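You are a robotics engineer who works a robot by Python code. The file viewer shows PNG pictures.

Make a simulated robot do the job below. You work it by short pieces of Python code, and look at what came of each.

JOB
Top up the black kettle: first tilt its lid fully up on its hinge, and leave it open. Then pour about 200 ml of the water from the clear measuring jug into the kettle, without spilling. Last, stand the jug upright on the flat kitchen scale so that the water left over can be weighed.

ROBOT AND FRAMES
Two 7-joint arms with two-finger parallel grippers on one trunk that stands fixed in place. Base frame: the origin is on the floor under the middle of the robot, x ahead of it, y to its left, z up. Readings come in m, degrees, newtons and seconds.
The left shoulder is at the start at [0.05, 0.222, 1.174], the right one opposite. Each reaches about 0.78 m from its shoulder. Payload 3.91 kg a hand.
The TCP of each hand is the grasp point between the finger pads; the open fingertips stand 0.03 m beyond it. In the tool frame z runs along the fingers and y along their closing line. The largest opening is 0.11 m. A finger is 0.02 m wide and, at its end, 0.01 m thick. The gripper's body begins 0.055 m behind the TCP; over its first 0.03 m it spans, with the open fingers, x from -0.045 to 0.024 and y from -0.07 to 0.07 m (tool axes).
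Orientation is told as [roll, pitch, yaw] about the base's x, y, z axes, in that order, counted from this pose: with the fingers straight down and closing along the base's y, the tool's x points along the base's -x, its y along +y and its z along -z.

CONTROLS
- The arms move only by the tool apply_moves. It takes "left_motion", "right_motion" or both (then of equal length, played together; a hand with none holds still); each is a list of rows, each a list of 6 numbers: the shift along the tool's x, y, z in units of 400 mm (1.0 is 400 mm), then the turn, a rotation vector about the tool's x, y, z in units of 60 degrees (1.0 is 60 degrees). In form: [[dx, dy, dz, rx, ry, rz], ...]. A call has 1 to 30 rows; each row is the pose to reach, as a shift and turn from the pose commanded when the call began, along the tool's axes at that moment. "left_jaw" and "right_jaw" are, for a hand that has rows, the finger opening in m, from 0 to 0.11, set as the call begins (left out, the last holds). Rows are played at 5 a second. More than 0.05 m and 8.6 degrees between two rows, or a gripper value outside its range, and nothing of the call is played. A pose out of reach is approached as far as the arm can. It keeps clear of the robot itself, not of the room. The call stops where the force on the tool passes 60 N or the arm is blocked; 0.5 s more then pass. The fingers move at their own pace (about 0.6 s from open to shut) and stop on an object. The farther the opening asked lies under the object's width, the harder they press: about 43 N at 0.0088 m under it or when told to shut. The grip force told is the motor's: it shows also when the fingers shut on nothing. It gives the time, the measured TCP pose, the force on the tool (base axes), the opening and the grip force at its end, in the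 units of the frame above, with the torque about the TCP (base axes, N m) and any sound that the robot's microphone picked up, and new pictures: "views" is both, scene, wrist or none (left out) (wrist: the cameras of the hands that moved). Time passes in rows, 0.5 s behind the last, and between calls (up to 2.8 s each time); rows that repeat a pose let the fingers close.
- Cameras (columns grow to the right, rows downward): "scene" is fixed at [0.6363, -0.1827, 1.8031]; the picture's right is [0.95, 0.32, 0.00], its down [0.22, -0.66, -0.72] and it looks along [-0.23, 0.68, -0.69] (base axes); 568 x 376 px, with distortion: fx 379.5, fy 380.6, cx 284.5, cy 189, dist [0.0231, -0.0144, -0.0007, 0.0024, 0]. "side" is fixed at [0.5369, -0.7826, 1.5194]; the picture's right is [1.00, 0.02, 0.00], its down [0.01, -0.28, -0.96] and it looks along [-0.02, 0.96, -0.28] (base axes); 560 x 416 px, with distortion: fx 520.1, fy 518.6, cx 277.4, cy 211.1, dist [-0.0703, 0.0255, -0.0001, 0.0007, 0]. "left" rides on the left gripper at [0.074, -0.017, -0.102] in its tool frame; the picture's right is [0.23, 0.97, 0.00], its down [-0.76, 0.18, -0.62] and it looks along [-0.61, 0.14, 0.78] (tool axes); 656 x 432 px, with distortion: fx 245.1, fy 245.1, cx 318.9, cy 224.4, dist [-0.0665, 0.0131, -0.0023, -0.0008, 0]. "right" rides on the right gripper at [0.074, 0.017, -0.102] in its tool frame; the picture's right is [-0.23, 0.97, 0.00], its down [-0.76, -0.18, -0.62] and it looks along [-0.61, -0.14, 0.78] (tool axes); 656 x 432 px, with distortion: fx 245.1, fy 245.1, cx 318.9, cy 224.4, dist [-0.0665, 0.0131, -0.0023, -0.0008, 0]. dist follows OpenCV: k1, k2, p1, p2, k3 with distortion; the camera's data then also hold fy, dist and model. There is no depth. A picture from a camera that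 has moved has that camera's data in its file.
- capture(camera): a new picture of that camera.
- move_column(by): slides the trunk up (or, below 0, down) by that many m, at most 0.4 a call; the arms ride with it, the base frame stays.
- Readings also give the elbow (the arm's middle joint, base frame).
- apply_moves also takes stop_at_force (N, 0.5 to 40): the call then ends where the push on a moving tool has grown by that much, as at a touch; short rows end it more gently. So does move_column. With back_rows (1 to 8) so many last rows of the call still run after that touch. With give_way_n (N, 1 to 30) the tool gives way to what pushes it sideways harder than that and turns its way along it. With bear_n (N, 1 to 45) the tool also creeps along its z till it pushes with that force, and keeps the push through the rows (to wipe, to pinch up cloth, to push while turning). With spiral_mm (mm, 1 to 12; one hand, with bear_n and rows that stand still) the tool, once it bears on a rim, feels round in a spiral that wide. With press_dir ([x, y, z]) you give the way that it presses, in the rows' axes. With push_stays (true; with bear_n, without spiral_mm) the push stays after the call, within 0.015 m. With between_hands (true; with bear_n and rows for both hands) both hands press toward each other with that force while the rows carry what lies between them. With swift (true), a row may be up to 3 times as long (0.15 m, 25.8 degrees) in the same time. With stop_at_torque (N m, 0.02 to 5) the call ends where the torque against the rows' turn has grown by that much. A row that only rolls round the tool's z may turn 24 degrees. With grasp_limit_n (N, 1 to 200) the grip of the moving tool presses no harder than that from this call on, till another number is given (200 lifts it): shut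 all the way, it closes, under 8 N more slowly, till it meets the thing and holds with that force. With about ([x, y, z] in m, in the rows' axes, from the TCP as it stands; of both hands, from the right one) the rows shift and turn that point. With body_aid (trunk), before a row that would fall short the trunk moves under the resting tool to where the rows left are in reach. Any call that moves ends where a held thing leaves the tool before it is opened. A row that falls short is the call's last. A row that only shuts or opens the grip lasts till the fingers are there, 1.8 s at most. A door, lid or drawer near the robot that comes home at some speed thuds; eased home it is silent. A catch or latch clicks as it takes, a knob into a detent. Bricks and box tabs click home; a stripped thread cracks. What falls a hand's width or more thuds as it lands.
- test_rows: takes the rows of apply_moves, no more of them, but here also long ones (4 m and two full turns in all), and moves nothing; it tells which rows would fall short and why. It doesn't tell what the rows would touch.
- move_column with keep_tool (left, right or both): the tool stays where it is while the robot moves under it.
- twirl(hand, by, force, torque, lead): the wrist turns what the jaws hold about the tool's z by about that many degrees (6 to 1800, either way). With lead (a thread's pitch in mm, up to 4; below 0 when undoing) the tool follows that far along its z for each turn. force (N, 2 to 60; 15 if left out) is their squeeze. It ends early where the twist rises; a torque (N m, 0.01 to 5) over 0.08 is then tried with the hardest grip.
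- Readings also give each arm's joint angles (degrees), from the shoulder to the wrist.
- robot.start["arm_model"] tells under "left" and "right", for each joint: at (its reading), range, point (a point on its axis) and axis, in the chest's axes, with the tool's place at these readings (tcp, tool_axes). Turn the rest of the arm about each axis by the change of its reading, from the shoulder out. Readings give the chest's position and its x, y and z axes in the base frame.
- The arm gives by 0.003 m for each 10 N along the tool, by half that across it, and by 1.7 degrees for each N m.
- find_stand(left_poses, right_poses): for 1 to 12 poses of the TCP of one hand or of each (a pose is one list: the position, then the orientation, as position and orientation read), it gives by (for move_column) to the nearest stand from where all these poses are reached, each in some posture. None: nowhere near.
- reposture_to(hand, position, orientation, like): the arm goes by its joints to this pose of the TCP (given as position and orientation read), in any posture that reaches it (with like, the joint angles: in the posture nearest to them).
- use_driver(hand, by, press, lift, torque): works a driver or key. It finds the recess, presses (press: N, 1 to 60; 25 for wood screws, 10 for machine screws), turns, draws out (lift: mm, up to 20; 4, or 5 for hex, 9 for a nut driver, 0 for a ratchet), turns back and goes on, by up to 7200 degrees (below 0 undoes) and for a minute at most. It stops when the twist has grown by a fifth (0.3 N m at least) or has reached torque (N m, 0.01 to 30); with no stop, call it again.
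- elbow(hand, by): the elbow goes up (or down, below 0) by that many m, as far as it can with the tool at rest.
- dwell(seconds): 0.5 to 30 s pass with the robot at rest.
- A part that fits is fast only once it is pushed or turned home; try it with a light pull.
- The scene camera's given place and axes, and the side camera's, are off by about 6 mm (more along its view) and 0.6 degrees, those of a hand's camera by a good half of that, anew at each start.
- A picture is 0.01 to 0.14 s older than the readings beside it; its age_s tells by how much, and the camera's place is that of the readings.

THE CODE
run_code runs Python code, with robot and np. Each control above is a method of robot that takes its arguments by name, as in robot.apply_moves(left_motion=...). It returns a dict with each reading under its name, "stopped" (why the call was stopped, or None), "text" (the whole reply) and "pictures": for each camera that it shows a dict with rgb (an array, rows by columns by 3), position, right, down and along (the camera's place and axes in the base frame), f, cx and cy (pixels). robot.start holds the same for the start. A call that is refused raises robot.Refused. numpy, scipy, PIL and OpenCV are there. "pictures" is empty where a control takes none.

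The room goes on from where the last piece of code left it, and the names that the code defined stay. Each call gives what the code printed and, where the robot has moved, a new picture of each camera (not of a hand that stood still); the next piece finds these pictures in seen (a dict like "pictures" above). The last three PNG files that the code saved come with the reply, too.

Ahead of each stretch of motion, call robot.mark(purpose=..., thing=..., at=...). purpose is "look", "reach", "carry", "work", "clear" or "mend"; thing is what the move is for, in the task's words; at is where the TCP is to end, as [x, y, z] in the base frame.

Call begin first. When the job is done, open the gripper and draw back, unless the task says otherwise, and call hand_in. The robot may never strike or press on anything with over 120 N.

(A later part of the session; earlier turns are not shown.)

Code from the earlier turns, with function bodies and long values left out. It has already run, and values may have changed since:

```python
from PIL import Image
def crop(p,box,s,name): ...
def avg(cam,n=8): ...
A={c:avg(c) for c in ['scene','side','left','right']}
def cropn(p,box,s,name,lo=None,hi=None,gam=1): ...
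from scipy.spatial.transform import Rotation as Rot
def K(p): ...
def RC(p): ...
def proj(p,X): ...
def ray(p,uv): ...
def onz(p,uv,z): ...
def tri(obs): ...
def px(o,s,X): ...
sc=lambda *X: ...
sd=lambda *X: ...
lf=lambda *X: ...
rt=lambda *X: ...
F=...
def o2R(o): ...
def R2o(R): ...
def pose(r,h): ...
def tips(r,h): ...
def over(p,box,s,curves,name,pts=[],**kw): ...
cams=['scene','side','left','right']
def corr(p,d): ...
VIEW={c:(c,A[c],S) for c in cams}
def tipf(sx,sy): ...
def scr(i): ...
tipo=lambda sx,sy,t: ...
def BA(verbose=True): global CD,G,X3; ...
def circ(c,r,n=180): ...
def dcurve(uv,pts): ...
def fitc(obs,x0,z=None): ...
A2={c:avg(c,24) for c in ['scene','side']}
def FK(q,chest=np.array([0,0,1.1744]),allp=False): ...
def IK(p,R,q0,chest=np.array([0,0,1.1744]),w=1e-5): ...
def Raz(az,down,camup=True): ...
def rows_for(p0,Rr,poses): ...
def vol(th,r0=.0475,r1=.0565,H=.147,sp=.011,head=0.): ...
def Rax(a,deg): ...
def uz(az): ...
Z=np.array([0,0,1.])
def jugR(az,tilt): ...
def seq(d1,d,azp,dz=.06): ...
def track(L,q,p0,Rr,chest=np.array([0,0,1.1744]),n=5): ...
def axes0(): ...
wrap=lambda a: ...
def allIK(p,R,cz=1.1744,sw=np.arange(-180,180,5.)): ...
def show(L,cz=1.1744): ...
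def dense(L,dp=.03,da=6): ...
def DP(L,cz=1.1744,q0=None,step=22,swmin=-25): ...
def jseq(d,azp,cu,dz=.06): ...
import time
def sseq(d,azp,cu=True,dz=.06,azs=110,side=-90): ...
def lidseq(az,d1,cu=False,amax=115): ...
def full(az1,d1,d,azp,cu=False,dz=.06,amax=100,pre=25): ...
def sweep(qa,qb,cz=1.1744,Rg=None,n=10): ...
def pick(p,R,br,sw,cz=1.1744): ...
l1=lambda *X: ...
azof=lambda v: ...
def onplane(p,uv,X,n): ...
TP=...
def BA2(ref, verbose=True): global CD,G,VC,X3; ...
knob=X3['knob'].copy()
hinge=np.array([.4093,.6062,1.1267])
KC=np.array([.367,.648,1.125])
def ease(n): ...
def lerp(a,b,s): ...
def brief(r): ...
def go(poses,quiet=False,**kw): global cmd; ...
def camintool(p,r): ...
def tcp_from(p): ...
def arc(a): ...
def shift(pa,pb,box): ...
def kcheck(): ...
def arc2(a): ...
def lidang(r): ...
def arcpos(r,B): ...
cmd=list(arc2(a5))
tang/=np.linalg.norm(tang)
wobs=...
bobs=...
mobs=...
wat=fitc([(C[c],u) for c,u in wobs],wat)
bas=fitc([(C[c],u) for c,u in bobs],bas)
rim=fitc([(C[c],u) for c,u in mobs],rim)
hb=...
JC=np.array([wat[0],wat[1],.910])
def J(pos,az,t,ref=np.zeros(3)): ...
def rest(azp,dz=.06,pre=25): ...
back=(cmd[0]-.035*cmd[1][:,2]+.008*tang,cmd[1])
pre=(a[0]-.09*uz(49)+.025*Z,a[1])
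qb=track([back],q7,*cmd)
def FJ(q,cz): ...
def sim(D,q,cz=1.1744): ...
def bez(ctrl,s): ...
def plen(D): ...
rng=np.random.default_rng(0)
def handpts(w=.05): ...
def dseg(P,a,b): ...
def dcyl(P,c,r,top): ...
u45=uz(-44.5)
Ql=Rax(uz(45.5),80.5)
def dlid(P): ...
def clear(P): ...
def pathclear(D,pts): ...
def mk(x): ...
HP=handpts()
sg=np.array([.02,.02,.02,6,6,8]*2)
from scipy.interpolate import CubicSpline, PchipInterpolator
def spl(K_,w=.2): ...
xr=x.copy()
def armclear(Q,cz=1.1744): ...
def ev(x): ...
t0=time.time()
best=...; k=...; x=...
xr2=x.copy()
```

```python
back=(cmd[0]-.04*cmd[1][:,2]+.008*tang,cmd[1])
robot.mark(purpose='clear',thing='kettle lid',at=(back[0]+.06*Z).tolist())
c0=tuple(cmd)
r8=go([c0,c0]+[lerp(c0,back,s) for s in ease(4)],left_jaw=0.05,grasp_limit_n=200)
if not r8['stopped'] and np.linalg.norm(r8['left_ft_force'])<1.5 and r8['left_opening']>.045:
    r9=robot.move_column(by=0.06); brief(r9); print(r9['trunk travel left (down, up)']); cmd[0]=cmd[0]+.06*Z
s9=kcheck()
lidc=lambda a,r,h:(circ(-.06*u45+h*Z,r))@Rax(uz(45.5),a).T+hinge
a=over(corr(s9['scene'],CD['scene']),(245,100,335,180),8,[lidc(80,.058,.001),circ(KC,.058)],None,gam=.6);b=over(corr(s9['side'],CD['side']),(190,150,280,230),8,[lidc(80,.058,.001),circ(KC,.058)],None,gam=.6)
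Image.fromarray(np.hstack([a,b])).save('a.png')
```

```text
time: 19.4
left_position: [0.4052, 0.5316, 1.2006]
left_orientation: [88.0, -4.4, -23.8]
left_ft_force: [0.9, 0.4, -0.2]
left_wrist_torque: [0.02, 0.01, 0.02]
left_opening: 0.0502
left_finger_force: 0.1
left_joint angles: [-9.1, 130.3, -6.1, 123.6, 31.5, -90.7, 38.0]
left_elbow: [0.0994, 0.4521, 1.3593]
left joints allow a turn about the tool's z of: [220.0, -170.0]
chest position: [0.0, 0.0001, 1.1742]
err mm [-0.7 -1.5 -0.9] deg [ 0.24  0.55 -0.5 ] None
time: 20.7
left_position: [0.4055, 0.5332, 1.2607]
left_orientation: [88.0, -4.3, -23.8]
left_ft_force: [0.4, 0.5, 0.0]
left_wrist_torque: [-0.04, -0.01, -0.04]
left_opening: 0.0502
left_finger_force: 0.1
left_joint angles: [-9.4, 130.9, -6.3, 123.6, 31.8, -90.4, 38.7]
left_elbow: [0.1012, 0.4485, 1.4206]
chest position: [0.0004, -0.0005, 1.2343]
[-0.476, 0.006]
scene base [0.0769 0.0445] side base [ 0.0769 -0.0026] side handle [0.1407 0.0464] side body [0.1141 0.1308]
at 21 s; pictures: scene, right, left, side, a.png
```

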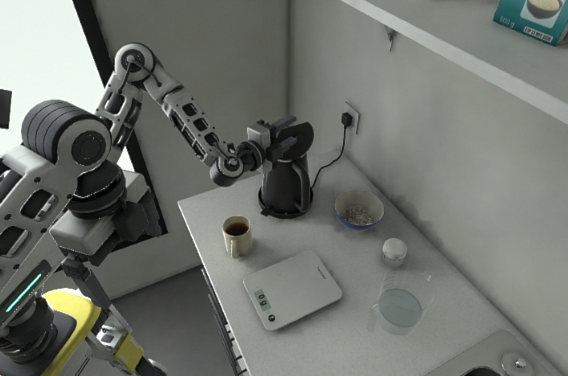

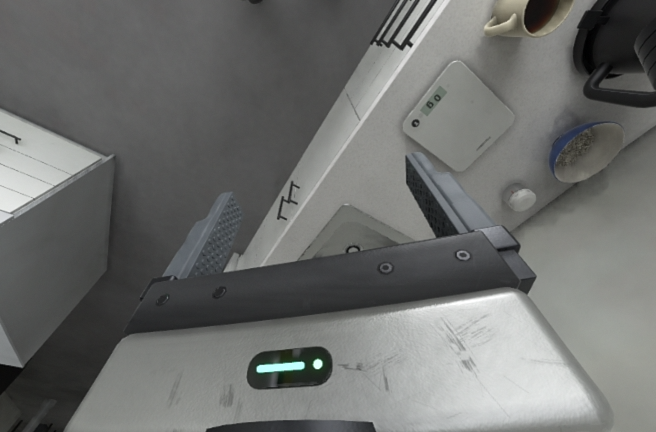

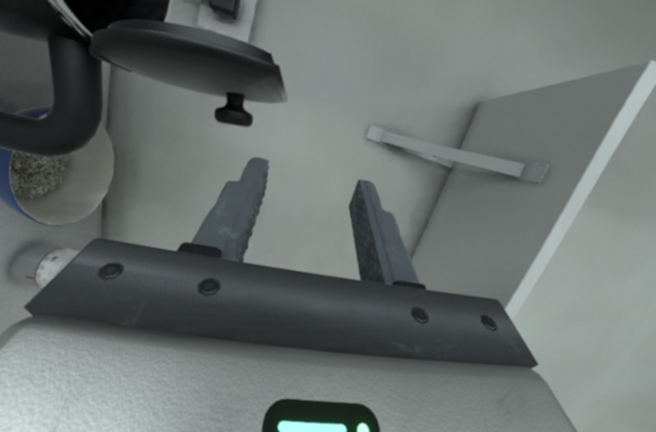

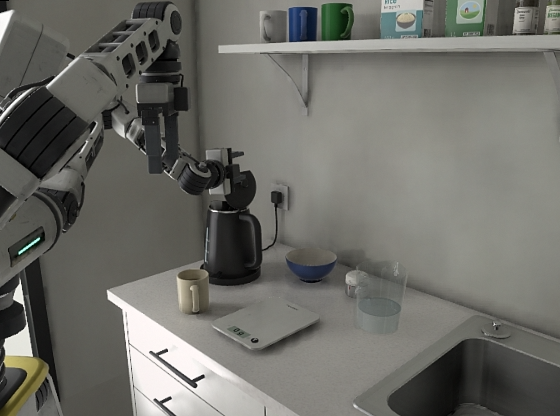

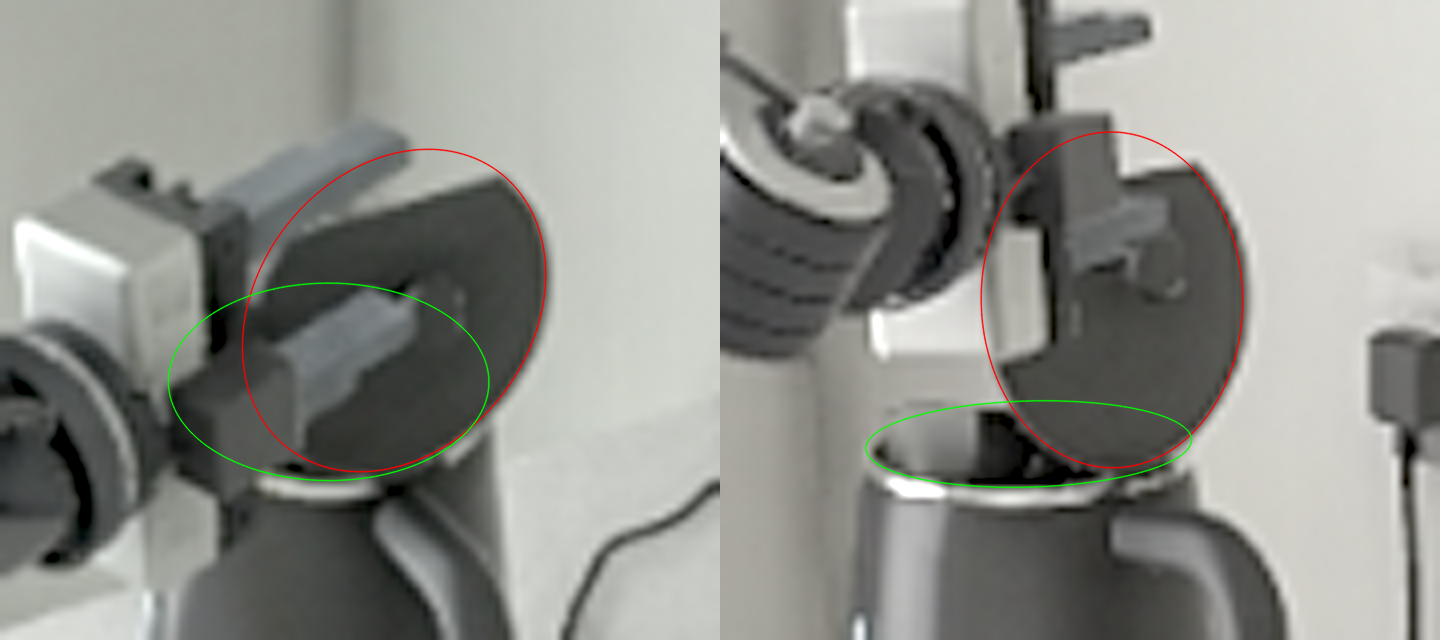

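```python
CZ=1.2343; st=(cmd[0].copy(),cmd[1].copy()); q9=np.array(r9['left_joint angles'])
def ev(x):
    f=spl([st,mk(x[:6]),mk(x[6:]),pre]); D=[f(s) for s in np.linspace(0,1,32)]; Q,E,M=sim(D,q9,CZ); l,a=plen(D)
    cl=pathclear(D[2::2],HP); c=min(cl.values()); ac=armclear(Q[::2],CZ)
    cost=l+a*.002+50*max(0,E.max()-.001)+.02*max(0,10-M.min())+.008*max(0,Q[-1,2]+68)+10*max(0,.03-c)+10*max(0,.07-min(ac.values()))+.005*max(0,np.abs(np.diff(Q,axis=0)).max()-10)
    return cost,l,a,M.min(),Q,(cl,ac),D
x=xr2.copy(); x[2]+=.06; x[8]+=.04; best=ev(x); t0=time.time(); k=0
while time.time()-t0<35:
    y=x+sg*rng.normal(size=12)*(rng.random(12)<.4)*rng.choice([.3,1]); e=ev(y); k+=1
    if e[0]<best[0]: x,best=y,e
xr3=x.copy(); print(k,x,best[:4],best[5]); print(best[4][::2].round())
f=spl([st,mk(x[:6]),mk(x[6:]),pre])
def trap(n,ka=3,kd=3):
    v=np.minimum(np.minimum((np.arange(n)+.7)/ka,(n-np.arange(n)-.3)/kd),1); return np.cumsum(v)/v.sum()
def steps(D,c): 
    D=[tuple(c)]+list(D); return max(np.linalg.norm(a[0]-b[0]) for a,b in zip(D[:-1],D[1:])),max(np.degrees(Rot.from_matrix(a[1].T@b[1]).magnitude()) for a,b in zip(D[:-1],D[1:]))
# spread the rows by the larger of shift and turn
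def retime(f,n,ka=3,kd=3,dp=.04,da=8):
    ss=np.linspace(0,1,201); D=[f(s) for s in ss]
    c=np.r_[0,np.cumsum([(np.linalg.norm(a[0]-b[0])**4/dp**4+(np.degrees(Rot.from_matrix(a[1].T@b[1]).magnitude())/da)**4)**.25 for a,b in zip(D[:-1],D[1:])])]
    return [f(s) for s in np.interp(trap(n,ka,kd),c/c[-1],ss)]
Dre=retime(f,24); print(steps(Dre,cmd))
print(robot.test_rows(left_motion=rows_for(*cmd,Dre+rest(0,dz=0)[:6]))['text'][:200])
```

```text
1535 [ 0.4381  0.4635  1.2208 12.7369  6.4941  7.6168  0.5269  0.3437  1.1345 38.1672 21.9911 -0.9629] (np.float64(0.7432824242326901), np.float64(0.4661930567004113), np.float64(138.54468376613937), np.float64(11.103463422381665)) ({'kettle': 0.094, 'kspout': 0.167, 'khandle': 0.104, 'lid': 0.03, 'mug': 0.092, 'scale': 0.087, 'bowl': 0.217, 'timer': 0.227}, {'kettle': 0.126, 'kspout': 0.187, 'khandle': 0.162, 'lid': 0.085, 'mug': 0.07, 'scale': 0.134, 'bowl': 0.304, 'timer': 0.335})
[[ -10.  131.   -6.  123.   32.  -91.   39.]
 [   6.  124.  -13.  127.   30.  -79.   42.]
 [  23.  121.  -26.  129.   29.  -64.   46.]
 [  36.  121.  -39.  129.   26.  -49.   54.]
 [  46.  120.  -49.  129.   21.  -37.   63.]
 [  55.  117.  -58.  128.   14.  -30.   72.]
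 [  62.  113.  -65.  129.    9.  -30.   80.]
 [  65.  108.  -68.  130.    6.  -36.   86.]
 [  64.   99.  -67.  131.    8.  -50.   87.]
 [  64.   86.  -66.  130.   11.  -68.   86.]
 [  65.   72.  -66.  126.   12.  -85.   85.]
 [  67.   58.  -68.  118.   11.  -97.   86.]
 [  67.   47.  -69.  108.   11. -102.   87.]
 [  68.   38.  -70.   98.   10. -104.   89.]
 [  68.   29.  -71.   87.    9. -103.   90.]
 [  68.   20.  -72.   74.    9.  -99.   92.]]
(np.float64(0.040396271724081396), np.float64(8.091503440853803))
every row is in reach
at 21 s; pictures: scene, side
```

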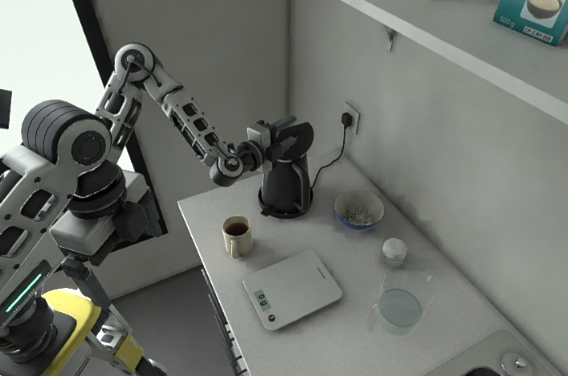

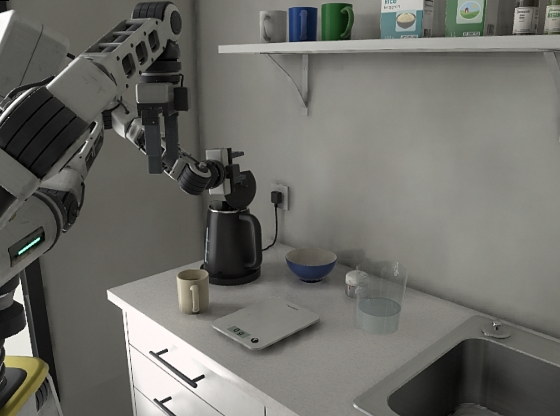

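```python
robot.mark(purpose='reach',thing='measuring jug',at=J(JC,49,0)[0].tolist())
r10=go(Dre+[Dre[-1]]*2,left_jaw=0.06)
B10=avg('left',12); CB10=corr(B10,CD['left'])
a=cropn(CB10,(220,40,420,290),5,None)[::-1,::-1]
b=over(CB10,(220,40,420,290),5,[circ(x[:3],x[3]) for x in (wat,bas,rim)],None,pts=[hb,X3['red']])[::-1,::-1]
Image.fromarray(a).save('a.png'); Image.fromarray(b).save('b.png')
```

```text
time: 26.1
left_position: [0.6331, 0.2041, 1.0256]
left_orientation: [1.4, -58.0, 47.5]
left_ft_force: [0.0, -0.5, -0.3]
left_mean force: [-0.01, -0.08, -0.2]
left_wrist_torque: [0.0, -0.01, -0.03]
left_opening: 0.0601
left_finger_force: 0.2
left_joint angles: [67.1, 15.7, -71.8, 67.8, 7.3, -97.2, 91.4]
left_elbow: [0.3214, 0.2822, 1.1282]
left joints allow a turn about the tool's z of: [290.0, -110.0]
chest position: [0.0002, -0.0005, 1.234]
err mm [-3.7 -0.2 -4.4] deg [ 0.49  0.55 -0.31] None
at 26 s; pictures: scene, left, side, a.png, b.png
```

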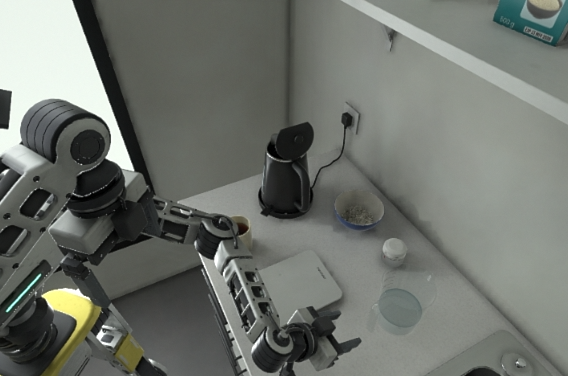

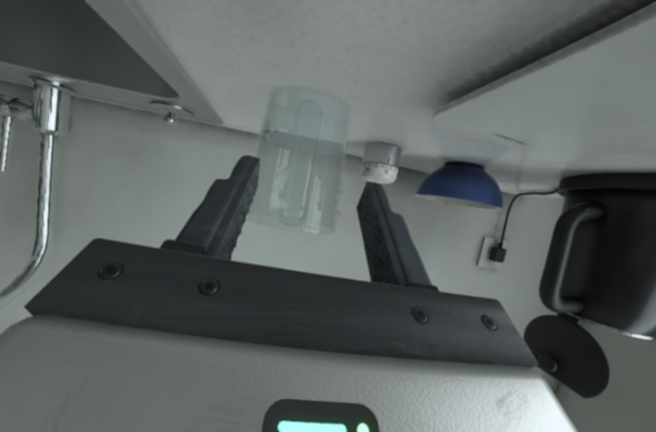

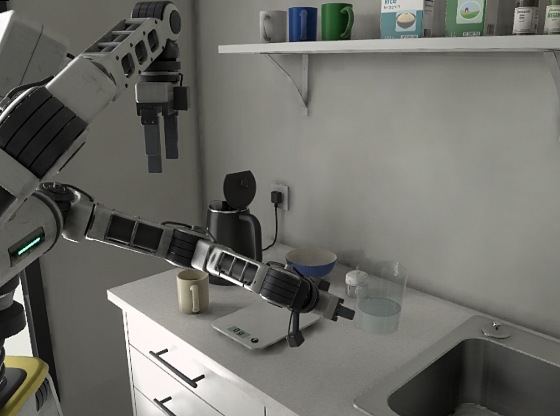

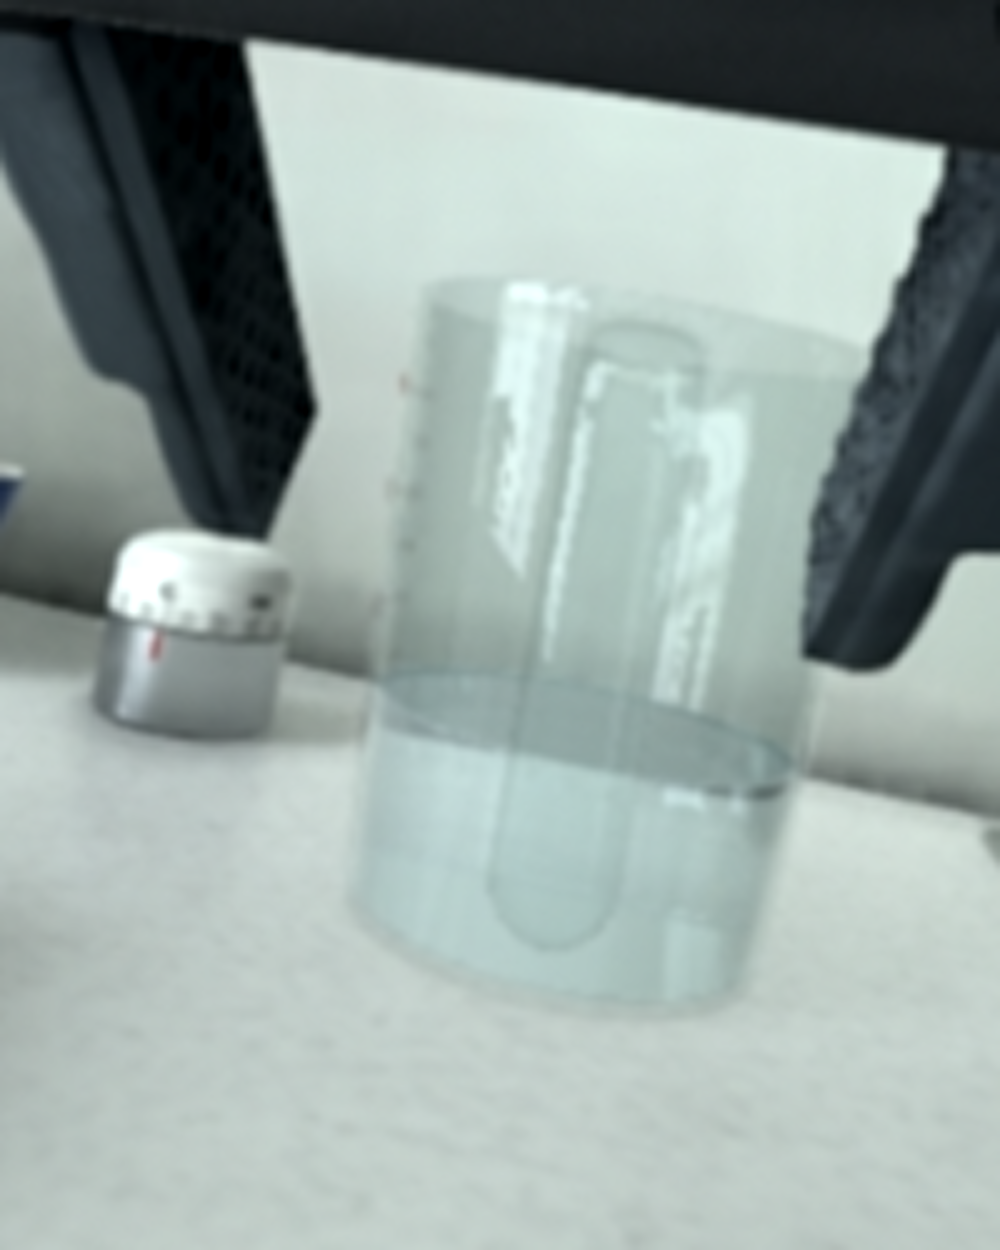

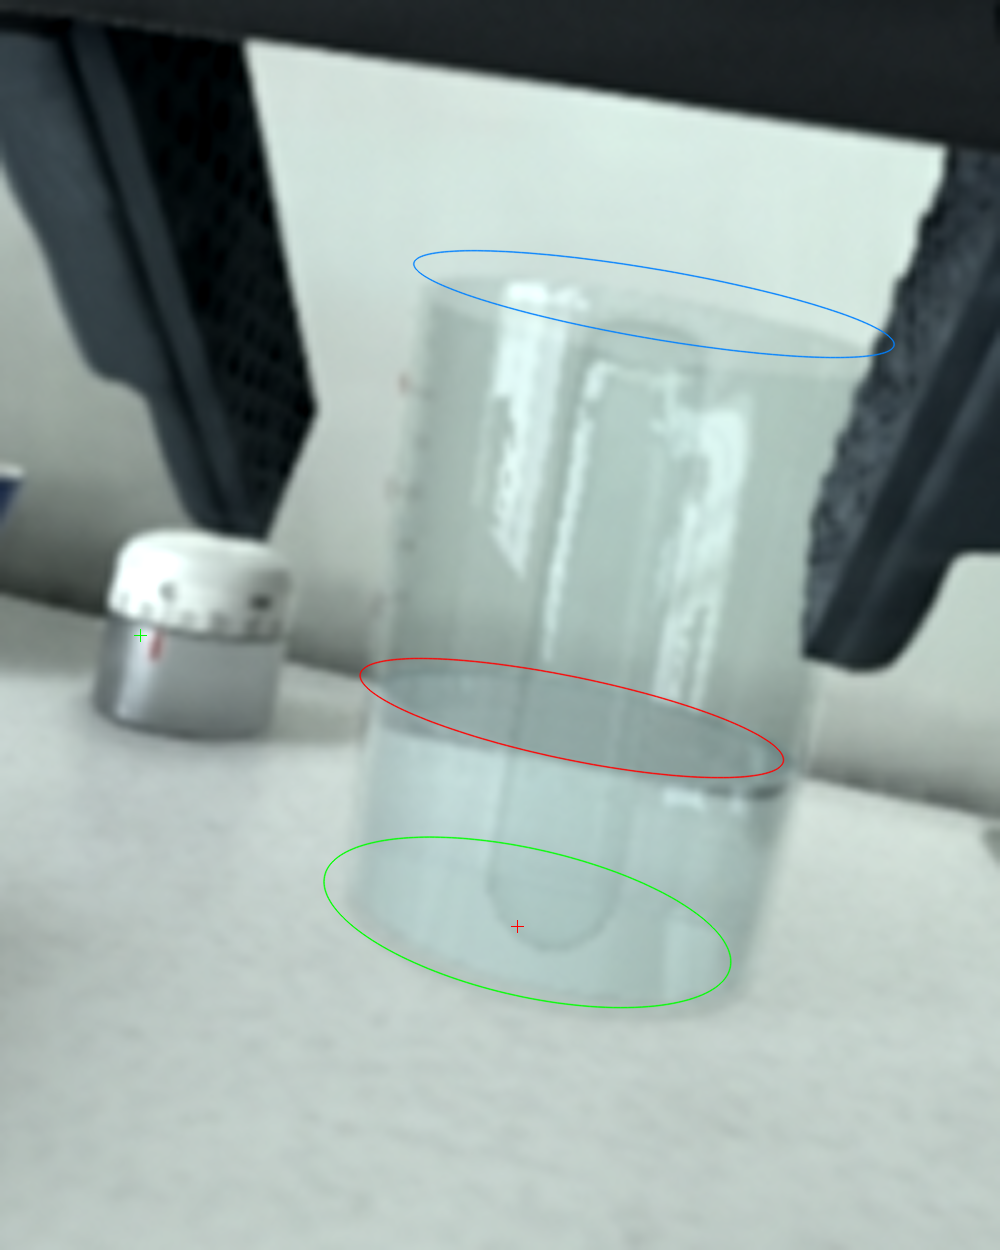

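```python
s10={c:avg(c,8) for c in ('scene','side')}
p10,R10=pose(r10,'left'); hp=p10+handpts(.06)@R10.T
a=over(corr(s10['scene'],CD['scene']),(300,295,380,375),8,tips(r10,'left'),None,gam=.6)
b=over(corr(s10['side'],CD['side']),(275,275,365,355),8,tips(r10,'left'),None,pts=list(hp[-8:]),gam=.6)
Image.fromarray(np.hstack([a,b])).save('a.png')
cropn(B10,(240,78,360,242),8,'b.png',lo=85,hi=150)
t=[cropn(B10,(145,90,205,140),8,None),cropn(B10,(350,135,410,185),8,None)]
u=[cropn(B10,(480,115,540,165),8,None),cropn(B10,(465,228,525,278),8,None)]
Image.fromarray(np.vstack([np.hstack(t),np.hstack(u)])).save('c.png')
print(tcp_from(B10)[0],cmd[0])
```

```text
[0.6334 0.2039 1.0268] [0.6368 0.2043 1.03  ]
at 26 s; pictures: a.png, b.png, c.png
```

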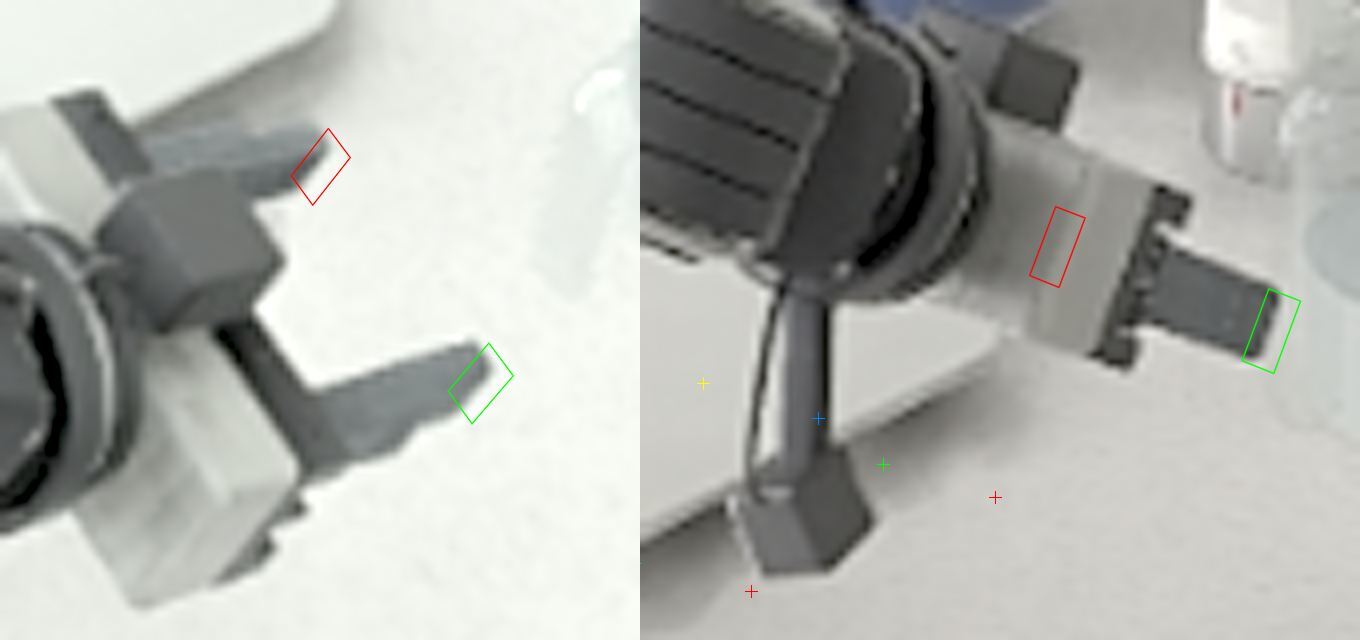

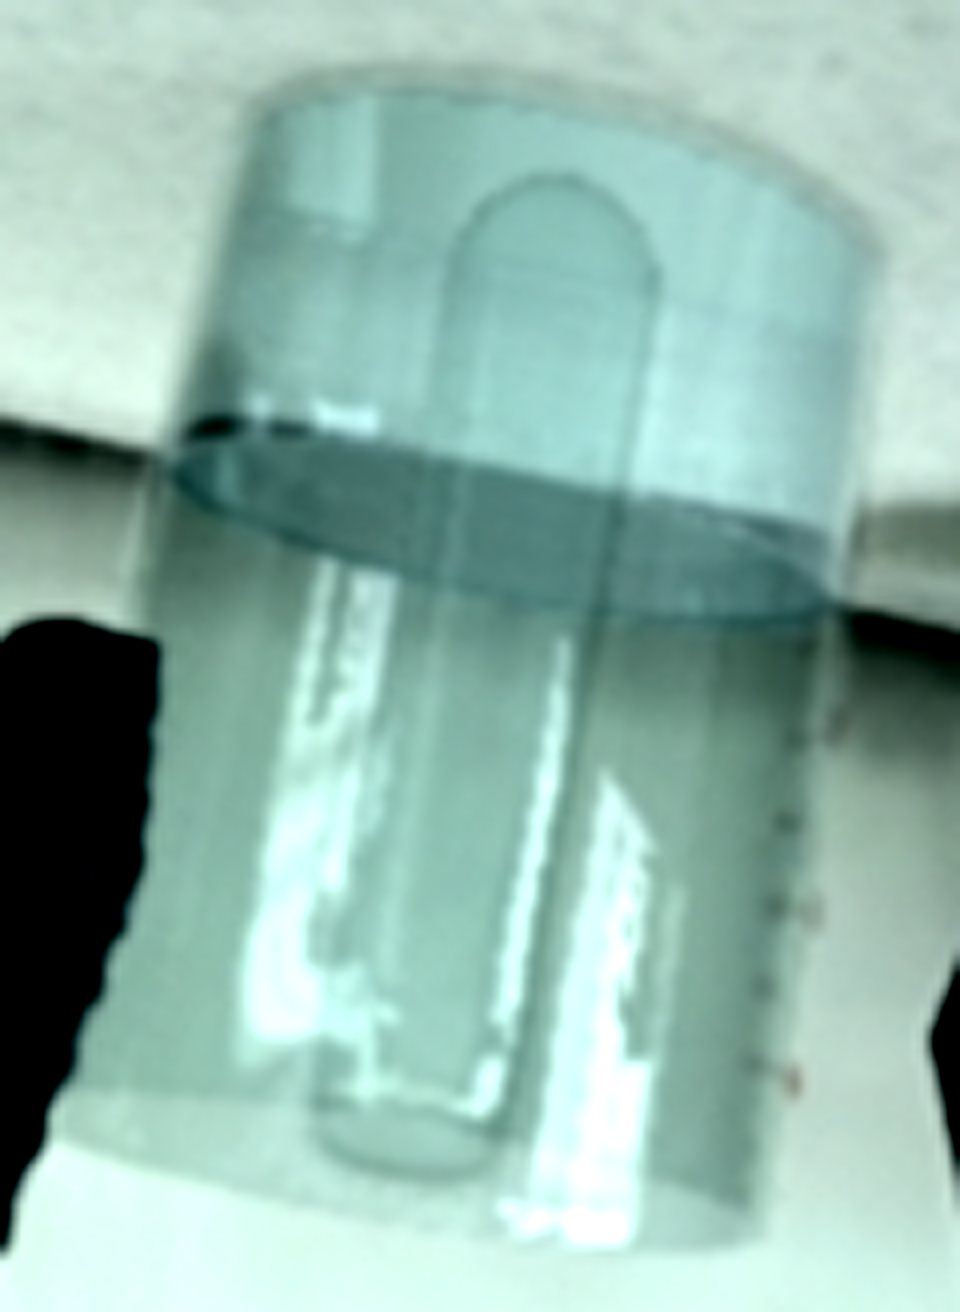

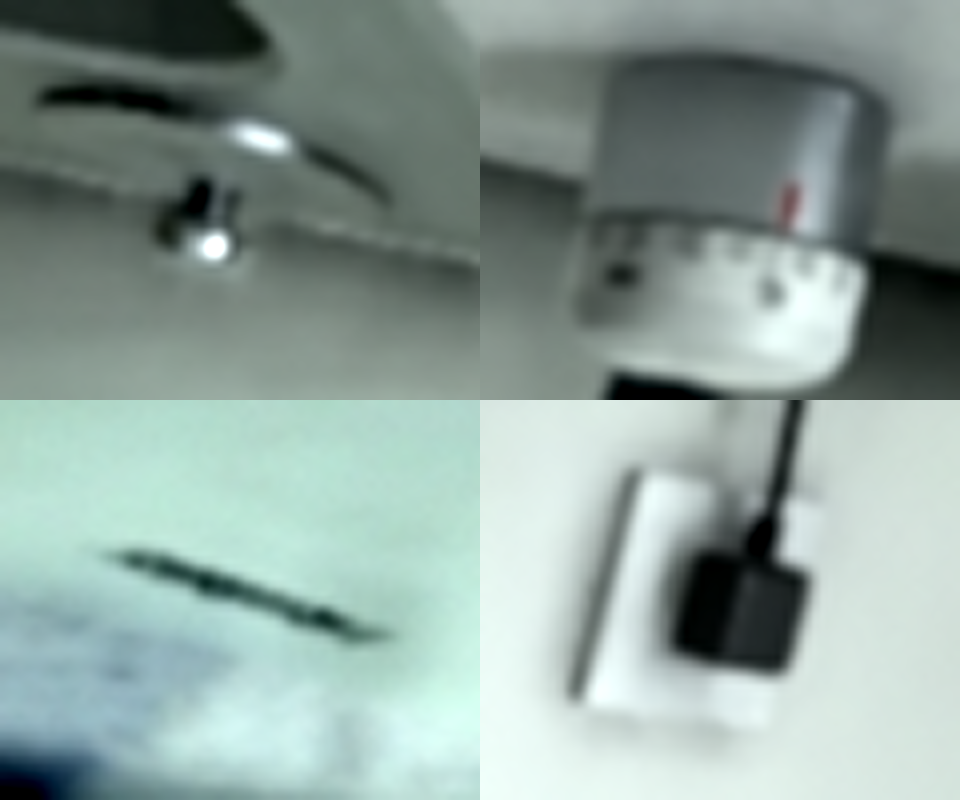

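```python
VIEW['l10']=('left',B10,r10); VIEW['scene10']=('scene',A['scene'],r10); VIEW['side10']=('side',A['side'],r10)
F['plugsink']['l10']=px((145,90),8,(199,237)); F['red']['l10']=px((350,135),8,(310,205)); F['logo']['l10']=px((480,115),8,(243,194))
F['plug']['l10']=px((465,228),8,(262,212)); F['pl_tr']['l10']=px((465,228),8,(103,303)); F['pl_tl']['l10']=px((465,228),8,(290,330))
TP+=[('scene10','left',tipf(1,1),px((300,295),8,(296,188))),('scene10','left',tipf(-1,1),px((300,295),8,(331,145))),('scene10','left',tipf(-1,-1),px((300,295),8,(478,338))),
     ('side10','left',tipf(-1,-1),px((275,275),8,(1252-640,279))),('side10','left',tipo(1,-1,.008),px((275,275),8,(1258-640,360)))]
BA2(r10)
C={c:VC[c] for c in cams}; CB10=VC['l10']; C['l10']=CB10; j=lambda X:px((240,78),8,X)
w10=j([(170,468),(215,420),(330,430),(480,458),(640,492),(770,520),(832,600),(760,632),(640,624),(500,598),(350,563),(230,517)])
wat=fitc([(C[c],u) for c,u in wobs]+[(CB10,w10[[0,2,3,4,6,7,8,9,10,11]])],wat)
bas=fitc([(C[c],u) for c,u in bobs]+[(CB10,j([(243,110),(300,72),(420,60),(560,80),(700,120),(800,172),(880,235)]))],bas)
wbot=fitc([(CB10,j([(262,125),(330,96),(420,90),(560,105),(700,145),(800,195),(865,250)]))]+[(C[c],u) for c,u in bobs[:2]],bas)
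rim=fitc([(C[c],u) for c,u in mobs]+[(CB10,j([(70,1143),(200,1185),(350,1218),(500,1240),(680,1252),(760,1230),(700,1188),(200,1097),(100,1090)]))],rim)
over(CB10,(240,78,360,242),8,[circ(x[:3],x[3]) for x in (wat,bas,rim,wbot)],'a.png',lo=85,hi=150)
a=over(C['scene'],(355,255,445,345),8,[circ(x[:3],x[3]) for x in (wat,bas,rim,wbot)],None)
b=over(C['side'],(335,250,425,340),8,[circ(x[:3],x[3]) for x in (wat,bas,rim,wbot)],None)
Image.fromarray(np.hstack([a,b])).save('b.png')
```

```text
rms 0.5685871929274549 2.4875079775573568
{'scene': array([-0.0019,  0.005 , -0.0039,  0.0017, -0.0089, -0.0038]), 'side': array([ 0.0026, -0.0025, -0.0029, -0.0026, -0.0033, -0.0008]), 'left': array([ 0.004 ,  0.0005,  0.0096,  0.008 , -0.0013,  0.0008]), 'right': array([-0.0002,  0.0007, -0.0045, -0.0007,  0.0039,  0.0022])} [ 0.0096  0.0298  0.0226 -0.0629  0.0454  0.025 ]
[('left', 0.0), ('left', 5.2), ('right', 0.0)] [[ 0.0013 -0.0001 -0.0002 -0.0005 -0.0017 -0.0001]
 [ 0.0031 -0.0003 -0.0016 -0.0016  0.0019  0.0015]
 [ 0.0012  0.0014 -0.0006  0.0005 -0.0025 -0.0023]]
button [0.4693 0.231  0.9286]
0 [0.425  0.2778 0.9283]
g [0.4362 0.2626 0.9283]
logo [0.5545 0.3955 0.9284]
corner [0.0377 0.5311 0.905 ]
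red [0.7074 0.4933 0.939 ]
knob [0.3614 0.6572 1.147 ]
plug [0.5019 0.912  1.0788]
hnear [0.3311 0.2364 0.8048]
hfar [0.1922 0.3769 0.8046]
plugsink [1.0292 0.3023 0.9342]
pl_tl [0.4824 0.9478 1.1194]
pl_tr [0.5405 0.8939 1.121 ]
ksp [0.3124 0.7029 1.1208]
[0.7599 0.3399 0.96   0.0507] rms 0.31
[0.7592 0.3402 0.9123 0.0485] rms 0.31
[0.7581 0.3387 0.916  0.0482] rms 0.62
[0.7597 0.339  1.0556 0.0586] rms 0.43
at 26 s; pictures: a.png, b.png
```

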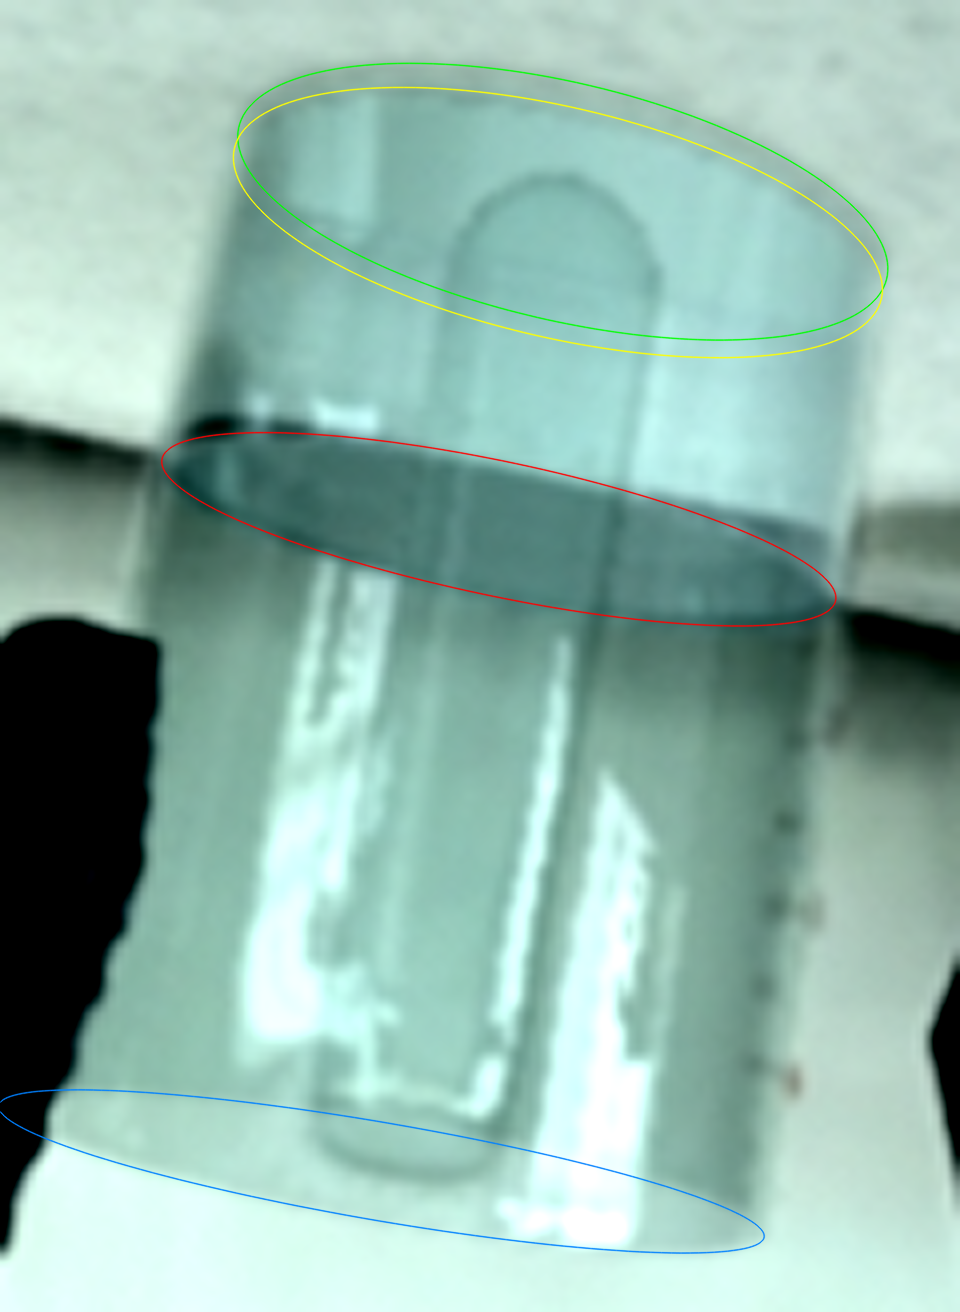

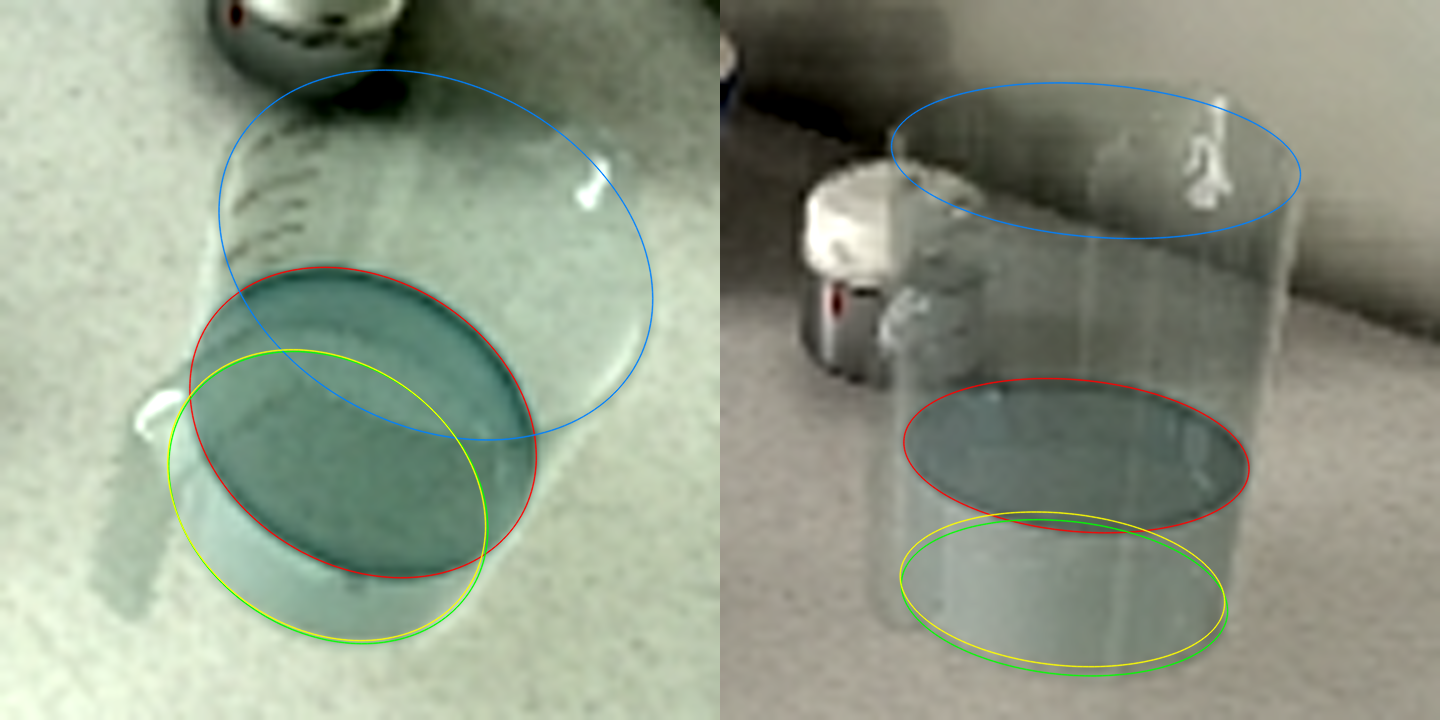

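```python
JC=np.array([.7597,.3397,.9115]); ZB=.9145; r0_,r1_,H_=.0475,.0568,1.0556-ZB
def Vh(h): r=r0_+(r1_-r0_)*h/H_; return np.pi*h*(r0_**2+r0_*r+r*r)/3*1e6
print('V0',Vh(.960-ZB))
vdir=JC-CB10['position']; vdir[2]=0; vdir/=np.linalg.norm(vdir)
for X in [(795,735),(787,822),(775,905),(763,985),(755,1065)]:
    P=onplane(CB10,j(X),JC,uz(49)); print(P,Vh(P[2]-ZB))
def oncone(p,uv,far=True):
    d=ray(p,uv); t=np.linspace(.05,1.5,30000); P=p['position']+t[:,None]*d; f=np.hypot(*(P[:,:2]-JC[:2]).T)-(.049+.0096*(P[:,2]-JC[2])/.144); i=np.where(f<0)[0]; return P[i[-1] if far else i[0]]
for X in [(303,427),(303,403),(315,368),(322,340)]:
    P=oncone(C['scene'],px((355,230),8,X)); print('scene mark',P,azof(P-JC),Vh(P[2]-ZB))
# handle: planes through its centre line in each view
def hplane(p,a,b): n=np.cross(ray(p,a),ray(p,b)); n/=np.linalg.norm(n); return n,n@p['position']
pl=[hplane(CB10,j((552,290)),j((412,1110))),hplane(C['scene'],px((358,285),16,(203,690)),px((358,285),16,(254,480))),hplane(C['side'],px((342,270),14,(226,760)),px((342,270),14,(238,520)))]
for z in (.95,.975,1.0,1.025):
    for sel in ([0,1],[0,1,2]):
        M=np.array([pl[i][0] for i in sel]); b=np.array([pl[i][1] for i in sel]); w=np.array([4,1,.7])[sel]
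        xy=np.linalg.lstsq(M[:,:2]*w[:,None],(b-M[:,2]*z)*w,rcond=None)[0]; print(z,sel,xy,azof(JC[:2]-xy).round(1),np.hypot(*(JC[:2]-xy)).round(4))
for X in [(447,275),(660,300),(555,172),(413,560),(606,590),(315,1090),(510,1120),(410,1180),(420,1105)]:
    P=onplane(CB10,j(X),JC-.091*uz(49),uz(49)); print(X,((P-JC)@uz(139)).round(4),P[2].round(4))
print('spout',[(np.hypot(*(P-JC)[:2]),azof(P-JC)) for P in (onz(C['scene'],px((355,230),8,(615,335)),1.0556),onz(C['side'],px((330,245),9,(595,138)),1.0556))])
a=cropn(A2['scene'],(405,255,445,295),16,None,lo=100,hi=140); b=cropn(A2['side'],(375,250,415,290),16,None,lo=90,hi=140)
Image.fromarray(np.hstack([a,b])).save('a.png')
```

```text
V0 343.3045451861957
[0.7225 0.3721 0.9795] 503.72408368629823
[0.7215 0.3729 0.9928] 617.2638374707043
[0.721  0.3733 1.0056] 731.1957414990683
[0.7206 0.3737 1.0182] 845.4780801150828
[0.7198 0.3744 1.0307] 963.1873514927204
scene mark [0.7337 0.3865 0.9799] 119.00654485416537 506.99771520277073
scene mark [0.7313 0.3861 0.9928] 121.51590758314605 617.3161906608476
scene mark [0.7313 0.3875 1.0099] 120.70465987422354 769.4437183870533
scene mark [0.7306 0.3881 1.0236] 121.00995522192243 895.9297691840967
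0.95 [0, 1] [0.7014 0.2713] 49.6 0.0899
0.95 [0, 1, 2] [0.7013 0.2711] 49.6 0.0901
0.975 [0, 1] [0.7003 0.2702] 49.5 0.0914
0.975 [0, 1, 2] [0.7005 0.2704] 49.5 0.0912
1.0 [0, 1] [0.6993 0.2691] 49.4 0.0929
1.0 [0, 1, 2] [0.6997 0.2696] 49.4 0.0923
1.025 [0, 1] [0.6982 0.2681] 49.3 0.0944
1.025 [0, 1, 2] [0.6989 0.2689] 49.3 0.0933
(447, 275) -0.0118 0.952
(660, 300) 0.0103 0.9496
(555, 172) -0.0028 0.9393
(413, 560) -0.0102 0.9812
(606, 590) 0.0102 0.9801
(315, 1090) -0.011 1.0378
(510, 1120) 0.0102 1.0374
(410, 1180) 0.0007 1.0457
(420, 1105) 0.0003 1.0375
spout [(np.float64(0.07044181453932842), np.float64(48.502775904362515)), (np.float64(0.07365984206624637), np.float64(52.24967118309016))]
at 26 s; pictures: a.png
```

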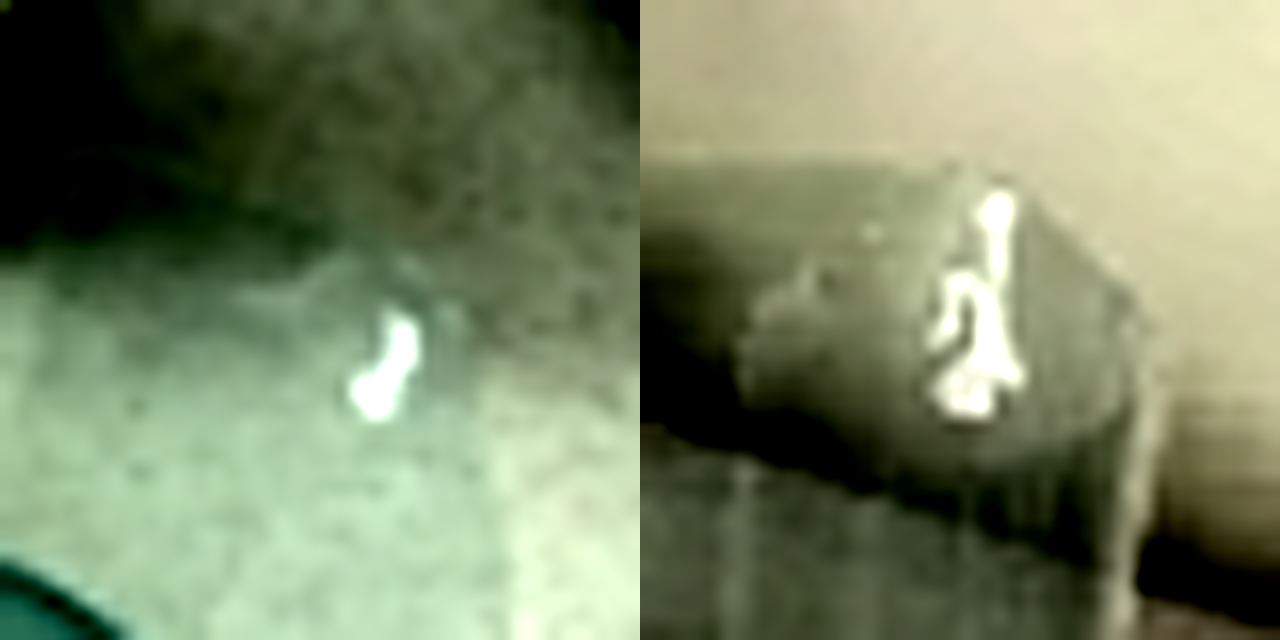

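```python
for X in [(795,735),(787,822),(775,905),(763,985),(755,1065)]:
    P=oncone(CB10,j(X)); print(P,azof(P-JC).round(),Vh(P[2]-ZB).round())
q10=np.array(r10['left_joint angles']); lip=np.array([.070,0,.144])
def jugpts():
    P=[circ([0,0,z],.049+.0096*z/.144,24)[:-1] for z in (0,.04,.08,.10,.115,.13,.144)]+[[lip,[.064,0,.136],[-.09,0,.028],[-.097,0,.13]]]
    return np.vstack(P)
JP=jugpts()
SC=np.array([.503,.340,.9295])
for d in (30,35,40,45):
  Rg=Raz(0,d,False); g=np.array([-.093,0,.097])-.003*Rg[:,2]
  for azp in (-15,-5,5):
    LP=KC-.02*uz(azp)+.005*uz(azp+90)+.03*Z
    car=spl([J(JC+.02*Z,49.4,0),J(np.array([.70,.36,1.0]),42,0),J(np.array([.42,.44,1.10]),15,0),J(np.array([.23,.54,1.08]),azp+3,0),J(KC-.085*uz(azp)+.07*Z,azp,22,lip),J(LP,azp,52,lip)])
    D1=dense([tuple(cmd),J(JC,49.4,0)]); D2=[car(s) for s in np.linspace(0,1,40)]; D3=[J(LP,azp,t,lip) for t in range(52,74,3)]
    Q,E,M=sim(D1+D2+D3,q10,CZ)
    print(d,azp,'E',E.max().round(4),'M',M[:len(D1)].min().round(),M[len(D1):-8].min().round(),M[-8:].min().round(),Q[-8].round(),Q[-1].round(),robot.test_rows(left_motion=rows_for(*cmd,[D1[-1]]+D2[::2]+D3))['text'][:110])
```

```text
[0.7295 0.3838 0.9778] 124.0 489.0
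[0.7279 0.3838 0.9918] 126.0 608.0
[0.7278 0.3848 1.0051] 125.0 726.0
[0.7278 0.3859 1.0182] 125.0 846.0
[0.7265 0.386  1.0312] 126.0 969.0
30 -15 E 0.0327 M 19.0 0.0 0.0 [  35.  105.   -9.   53.   91. -115.  -56.] [ -18.  123.    8.   34.  106. -115.  -64.] left hand would fall short: row 10, 11, 12, 13, 14, 15 (row 10: joint 4 at its end (1 is at the shoulder); sho
30 -5 E 0.0315 M 19.0 0.0 0.0 [  54.  107.  -25.   66.   94. -115.  -38.] [ -11.  124.   -1.   42.  112. -115.  -49.] left hand would fall short: row 10, 11, 12, 13, 14, 15 (row 10: joint 4 at its end (1 is at the shoulder); sho
30 5 E 0.0768 M 19.0 0.0 0.0 [  63.  110.  -33.   77.   96. -115.  -21.] [  -6.  126.   -6.   48.  118. -115.  -35.] left hand would fall short: row 11, 12, 13, 14, 15, 16 (row 11: joint 4 at its end (1 is at the shoulder); sho
35 -15 E 0.0148 M 19.0 0.0 0.0 [  27.  107.   -6.   53.   92. -115.  -56.] [ -22.  125.    4.   32.  108. -115.  -65.] left hand would fall short: row 11, 12 (row 11: joint 4 at its end (1 is at the shoulder); short by 0.045 m an
35 -5 E 0.0303 M 19.0 0.0 0.0 [  43.  109.  -20.   65.   95. -115.  -39.] [ -17.  128.   -6.   39.  117. -115.  -52.] left hand would fall short: row 11, 12, 13 (row 11: joint 4 at its end (1 is at the shoulder); short by 0.026 
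35 5 E 0.0381 M 19.0 0.0 0.0 [  51.  111.  -27.   74.   99. -115.  -22.] [ -13.  130.  -12.   44.  125. -115.  -40.] left hand would fall short: row 12, 13, 14, 15 (row 12: joint 4 at its end (1 is at the shoulder); short by 0.
40 -15 E 0.0021 M 19.0 0.0 0.0 [  20.  109.   -4.   52.   92. -115.  -57.] [ -26.  128.    0.   30.  111. -115.  -67.] every row is in reach
40 -5 E 0.0063 M 19.0 0.0 0.0 [  33.  111.  -17.   63.   97. -115.  -40.] [ -22.  131.  -12.   36.  123. -115.  -56.] every row is in reach
40 5 E 0.0289 M 19.0 0.0 0.0 [  40.  113.  -23.   72.  101. -115.  -23.] [ -21.  134.  -21.   40.  133. -115.  -45.] left hand would fall short: row 12, 13 (row 12: joint 4 at its end (1 is at the shoulder); short by 0.018 m an
45 -15 E 0.0017 M 19.0 0.0 0.0 [  13.  111.   -3.   51.   93. -115.  -57.] [ -30.  130.   -4.   29.  113. -115.  -69.] every row is in reach
45 -5 E 0.0022 M 19.0 0.0 0.0 [  24.  113.  -15.   61.   99. -115.  -41.] [ -28.  134.  -20.   33.  129. -115.  -60.] every row is in reach
45 5 E 0.0038 M 19.0 0.0 0.0 [  30.  115.  -20.   70.  104. -115.  -25.] [ -29.  139.  -33.   36.  145. -115.  -52.] every row is in reach
at 26 s; pictures: scene, side
```

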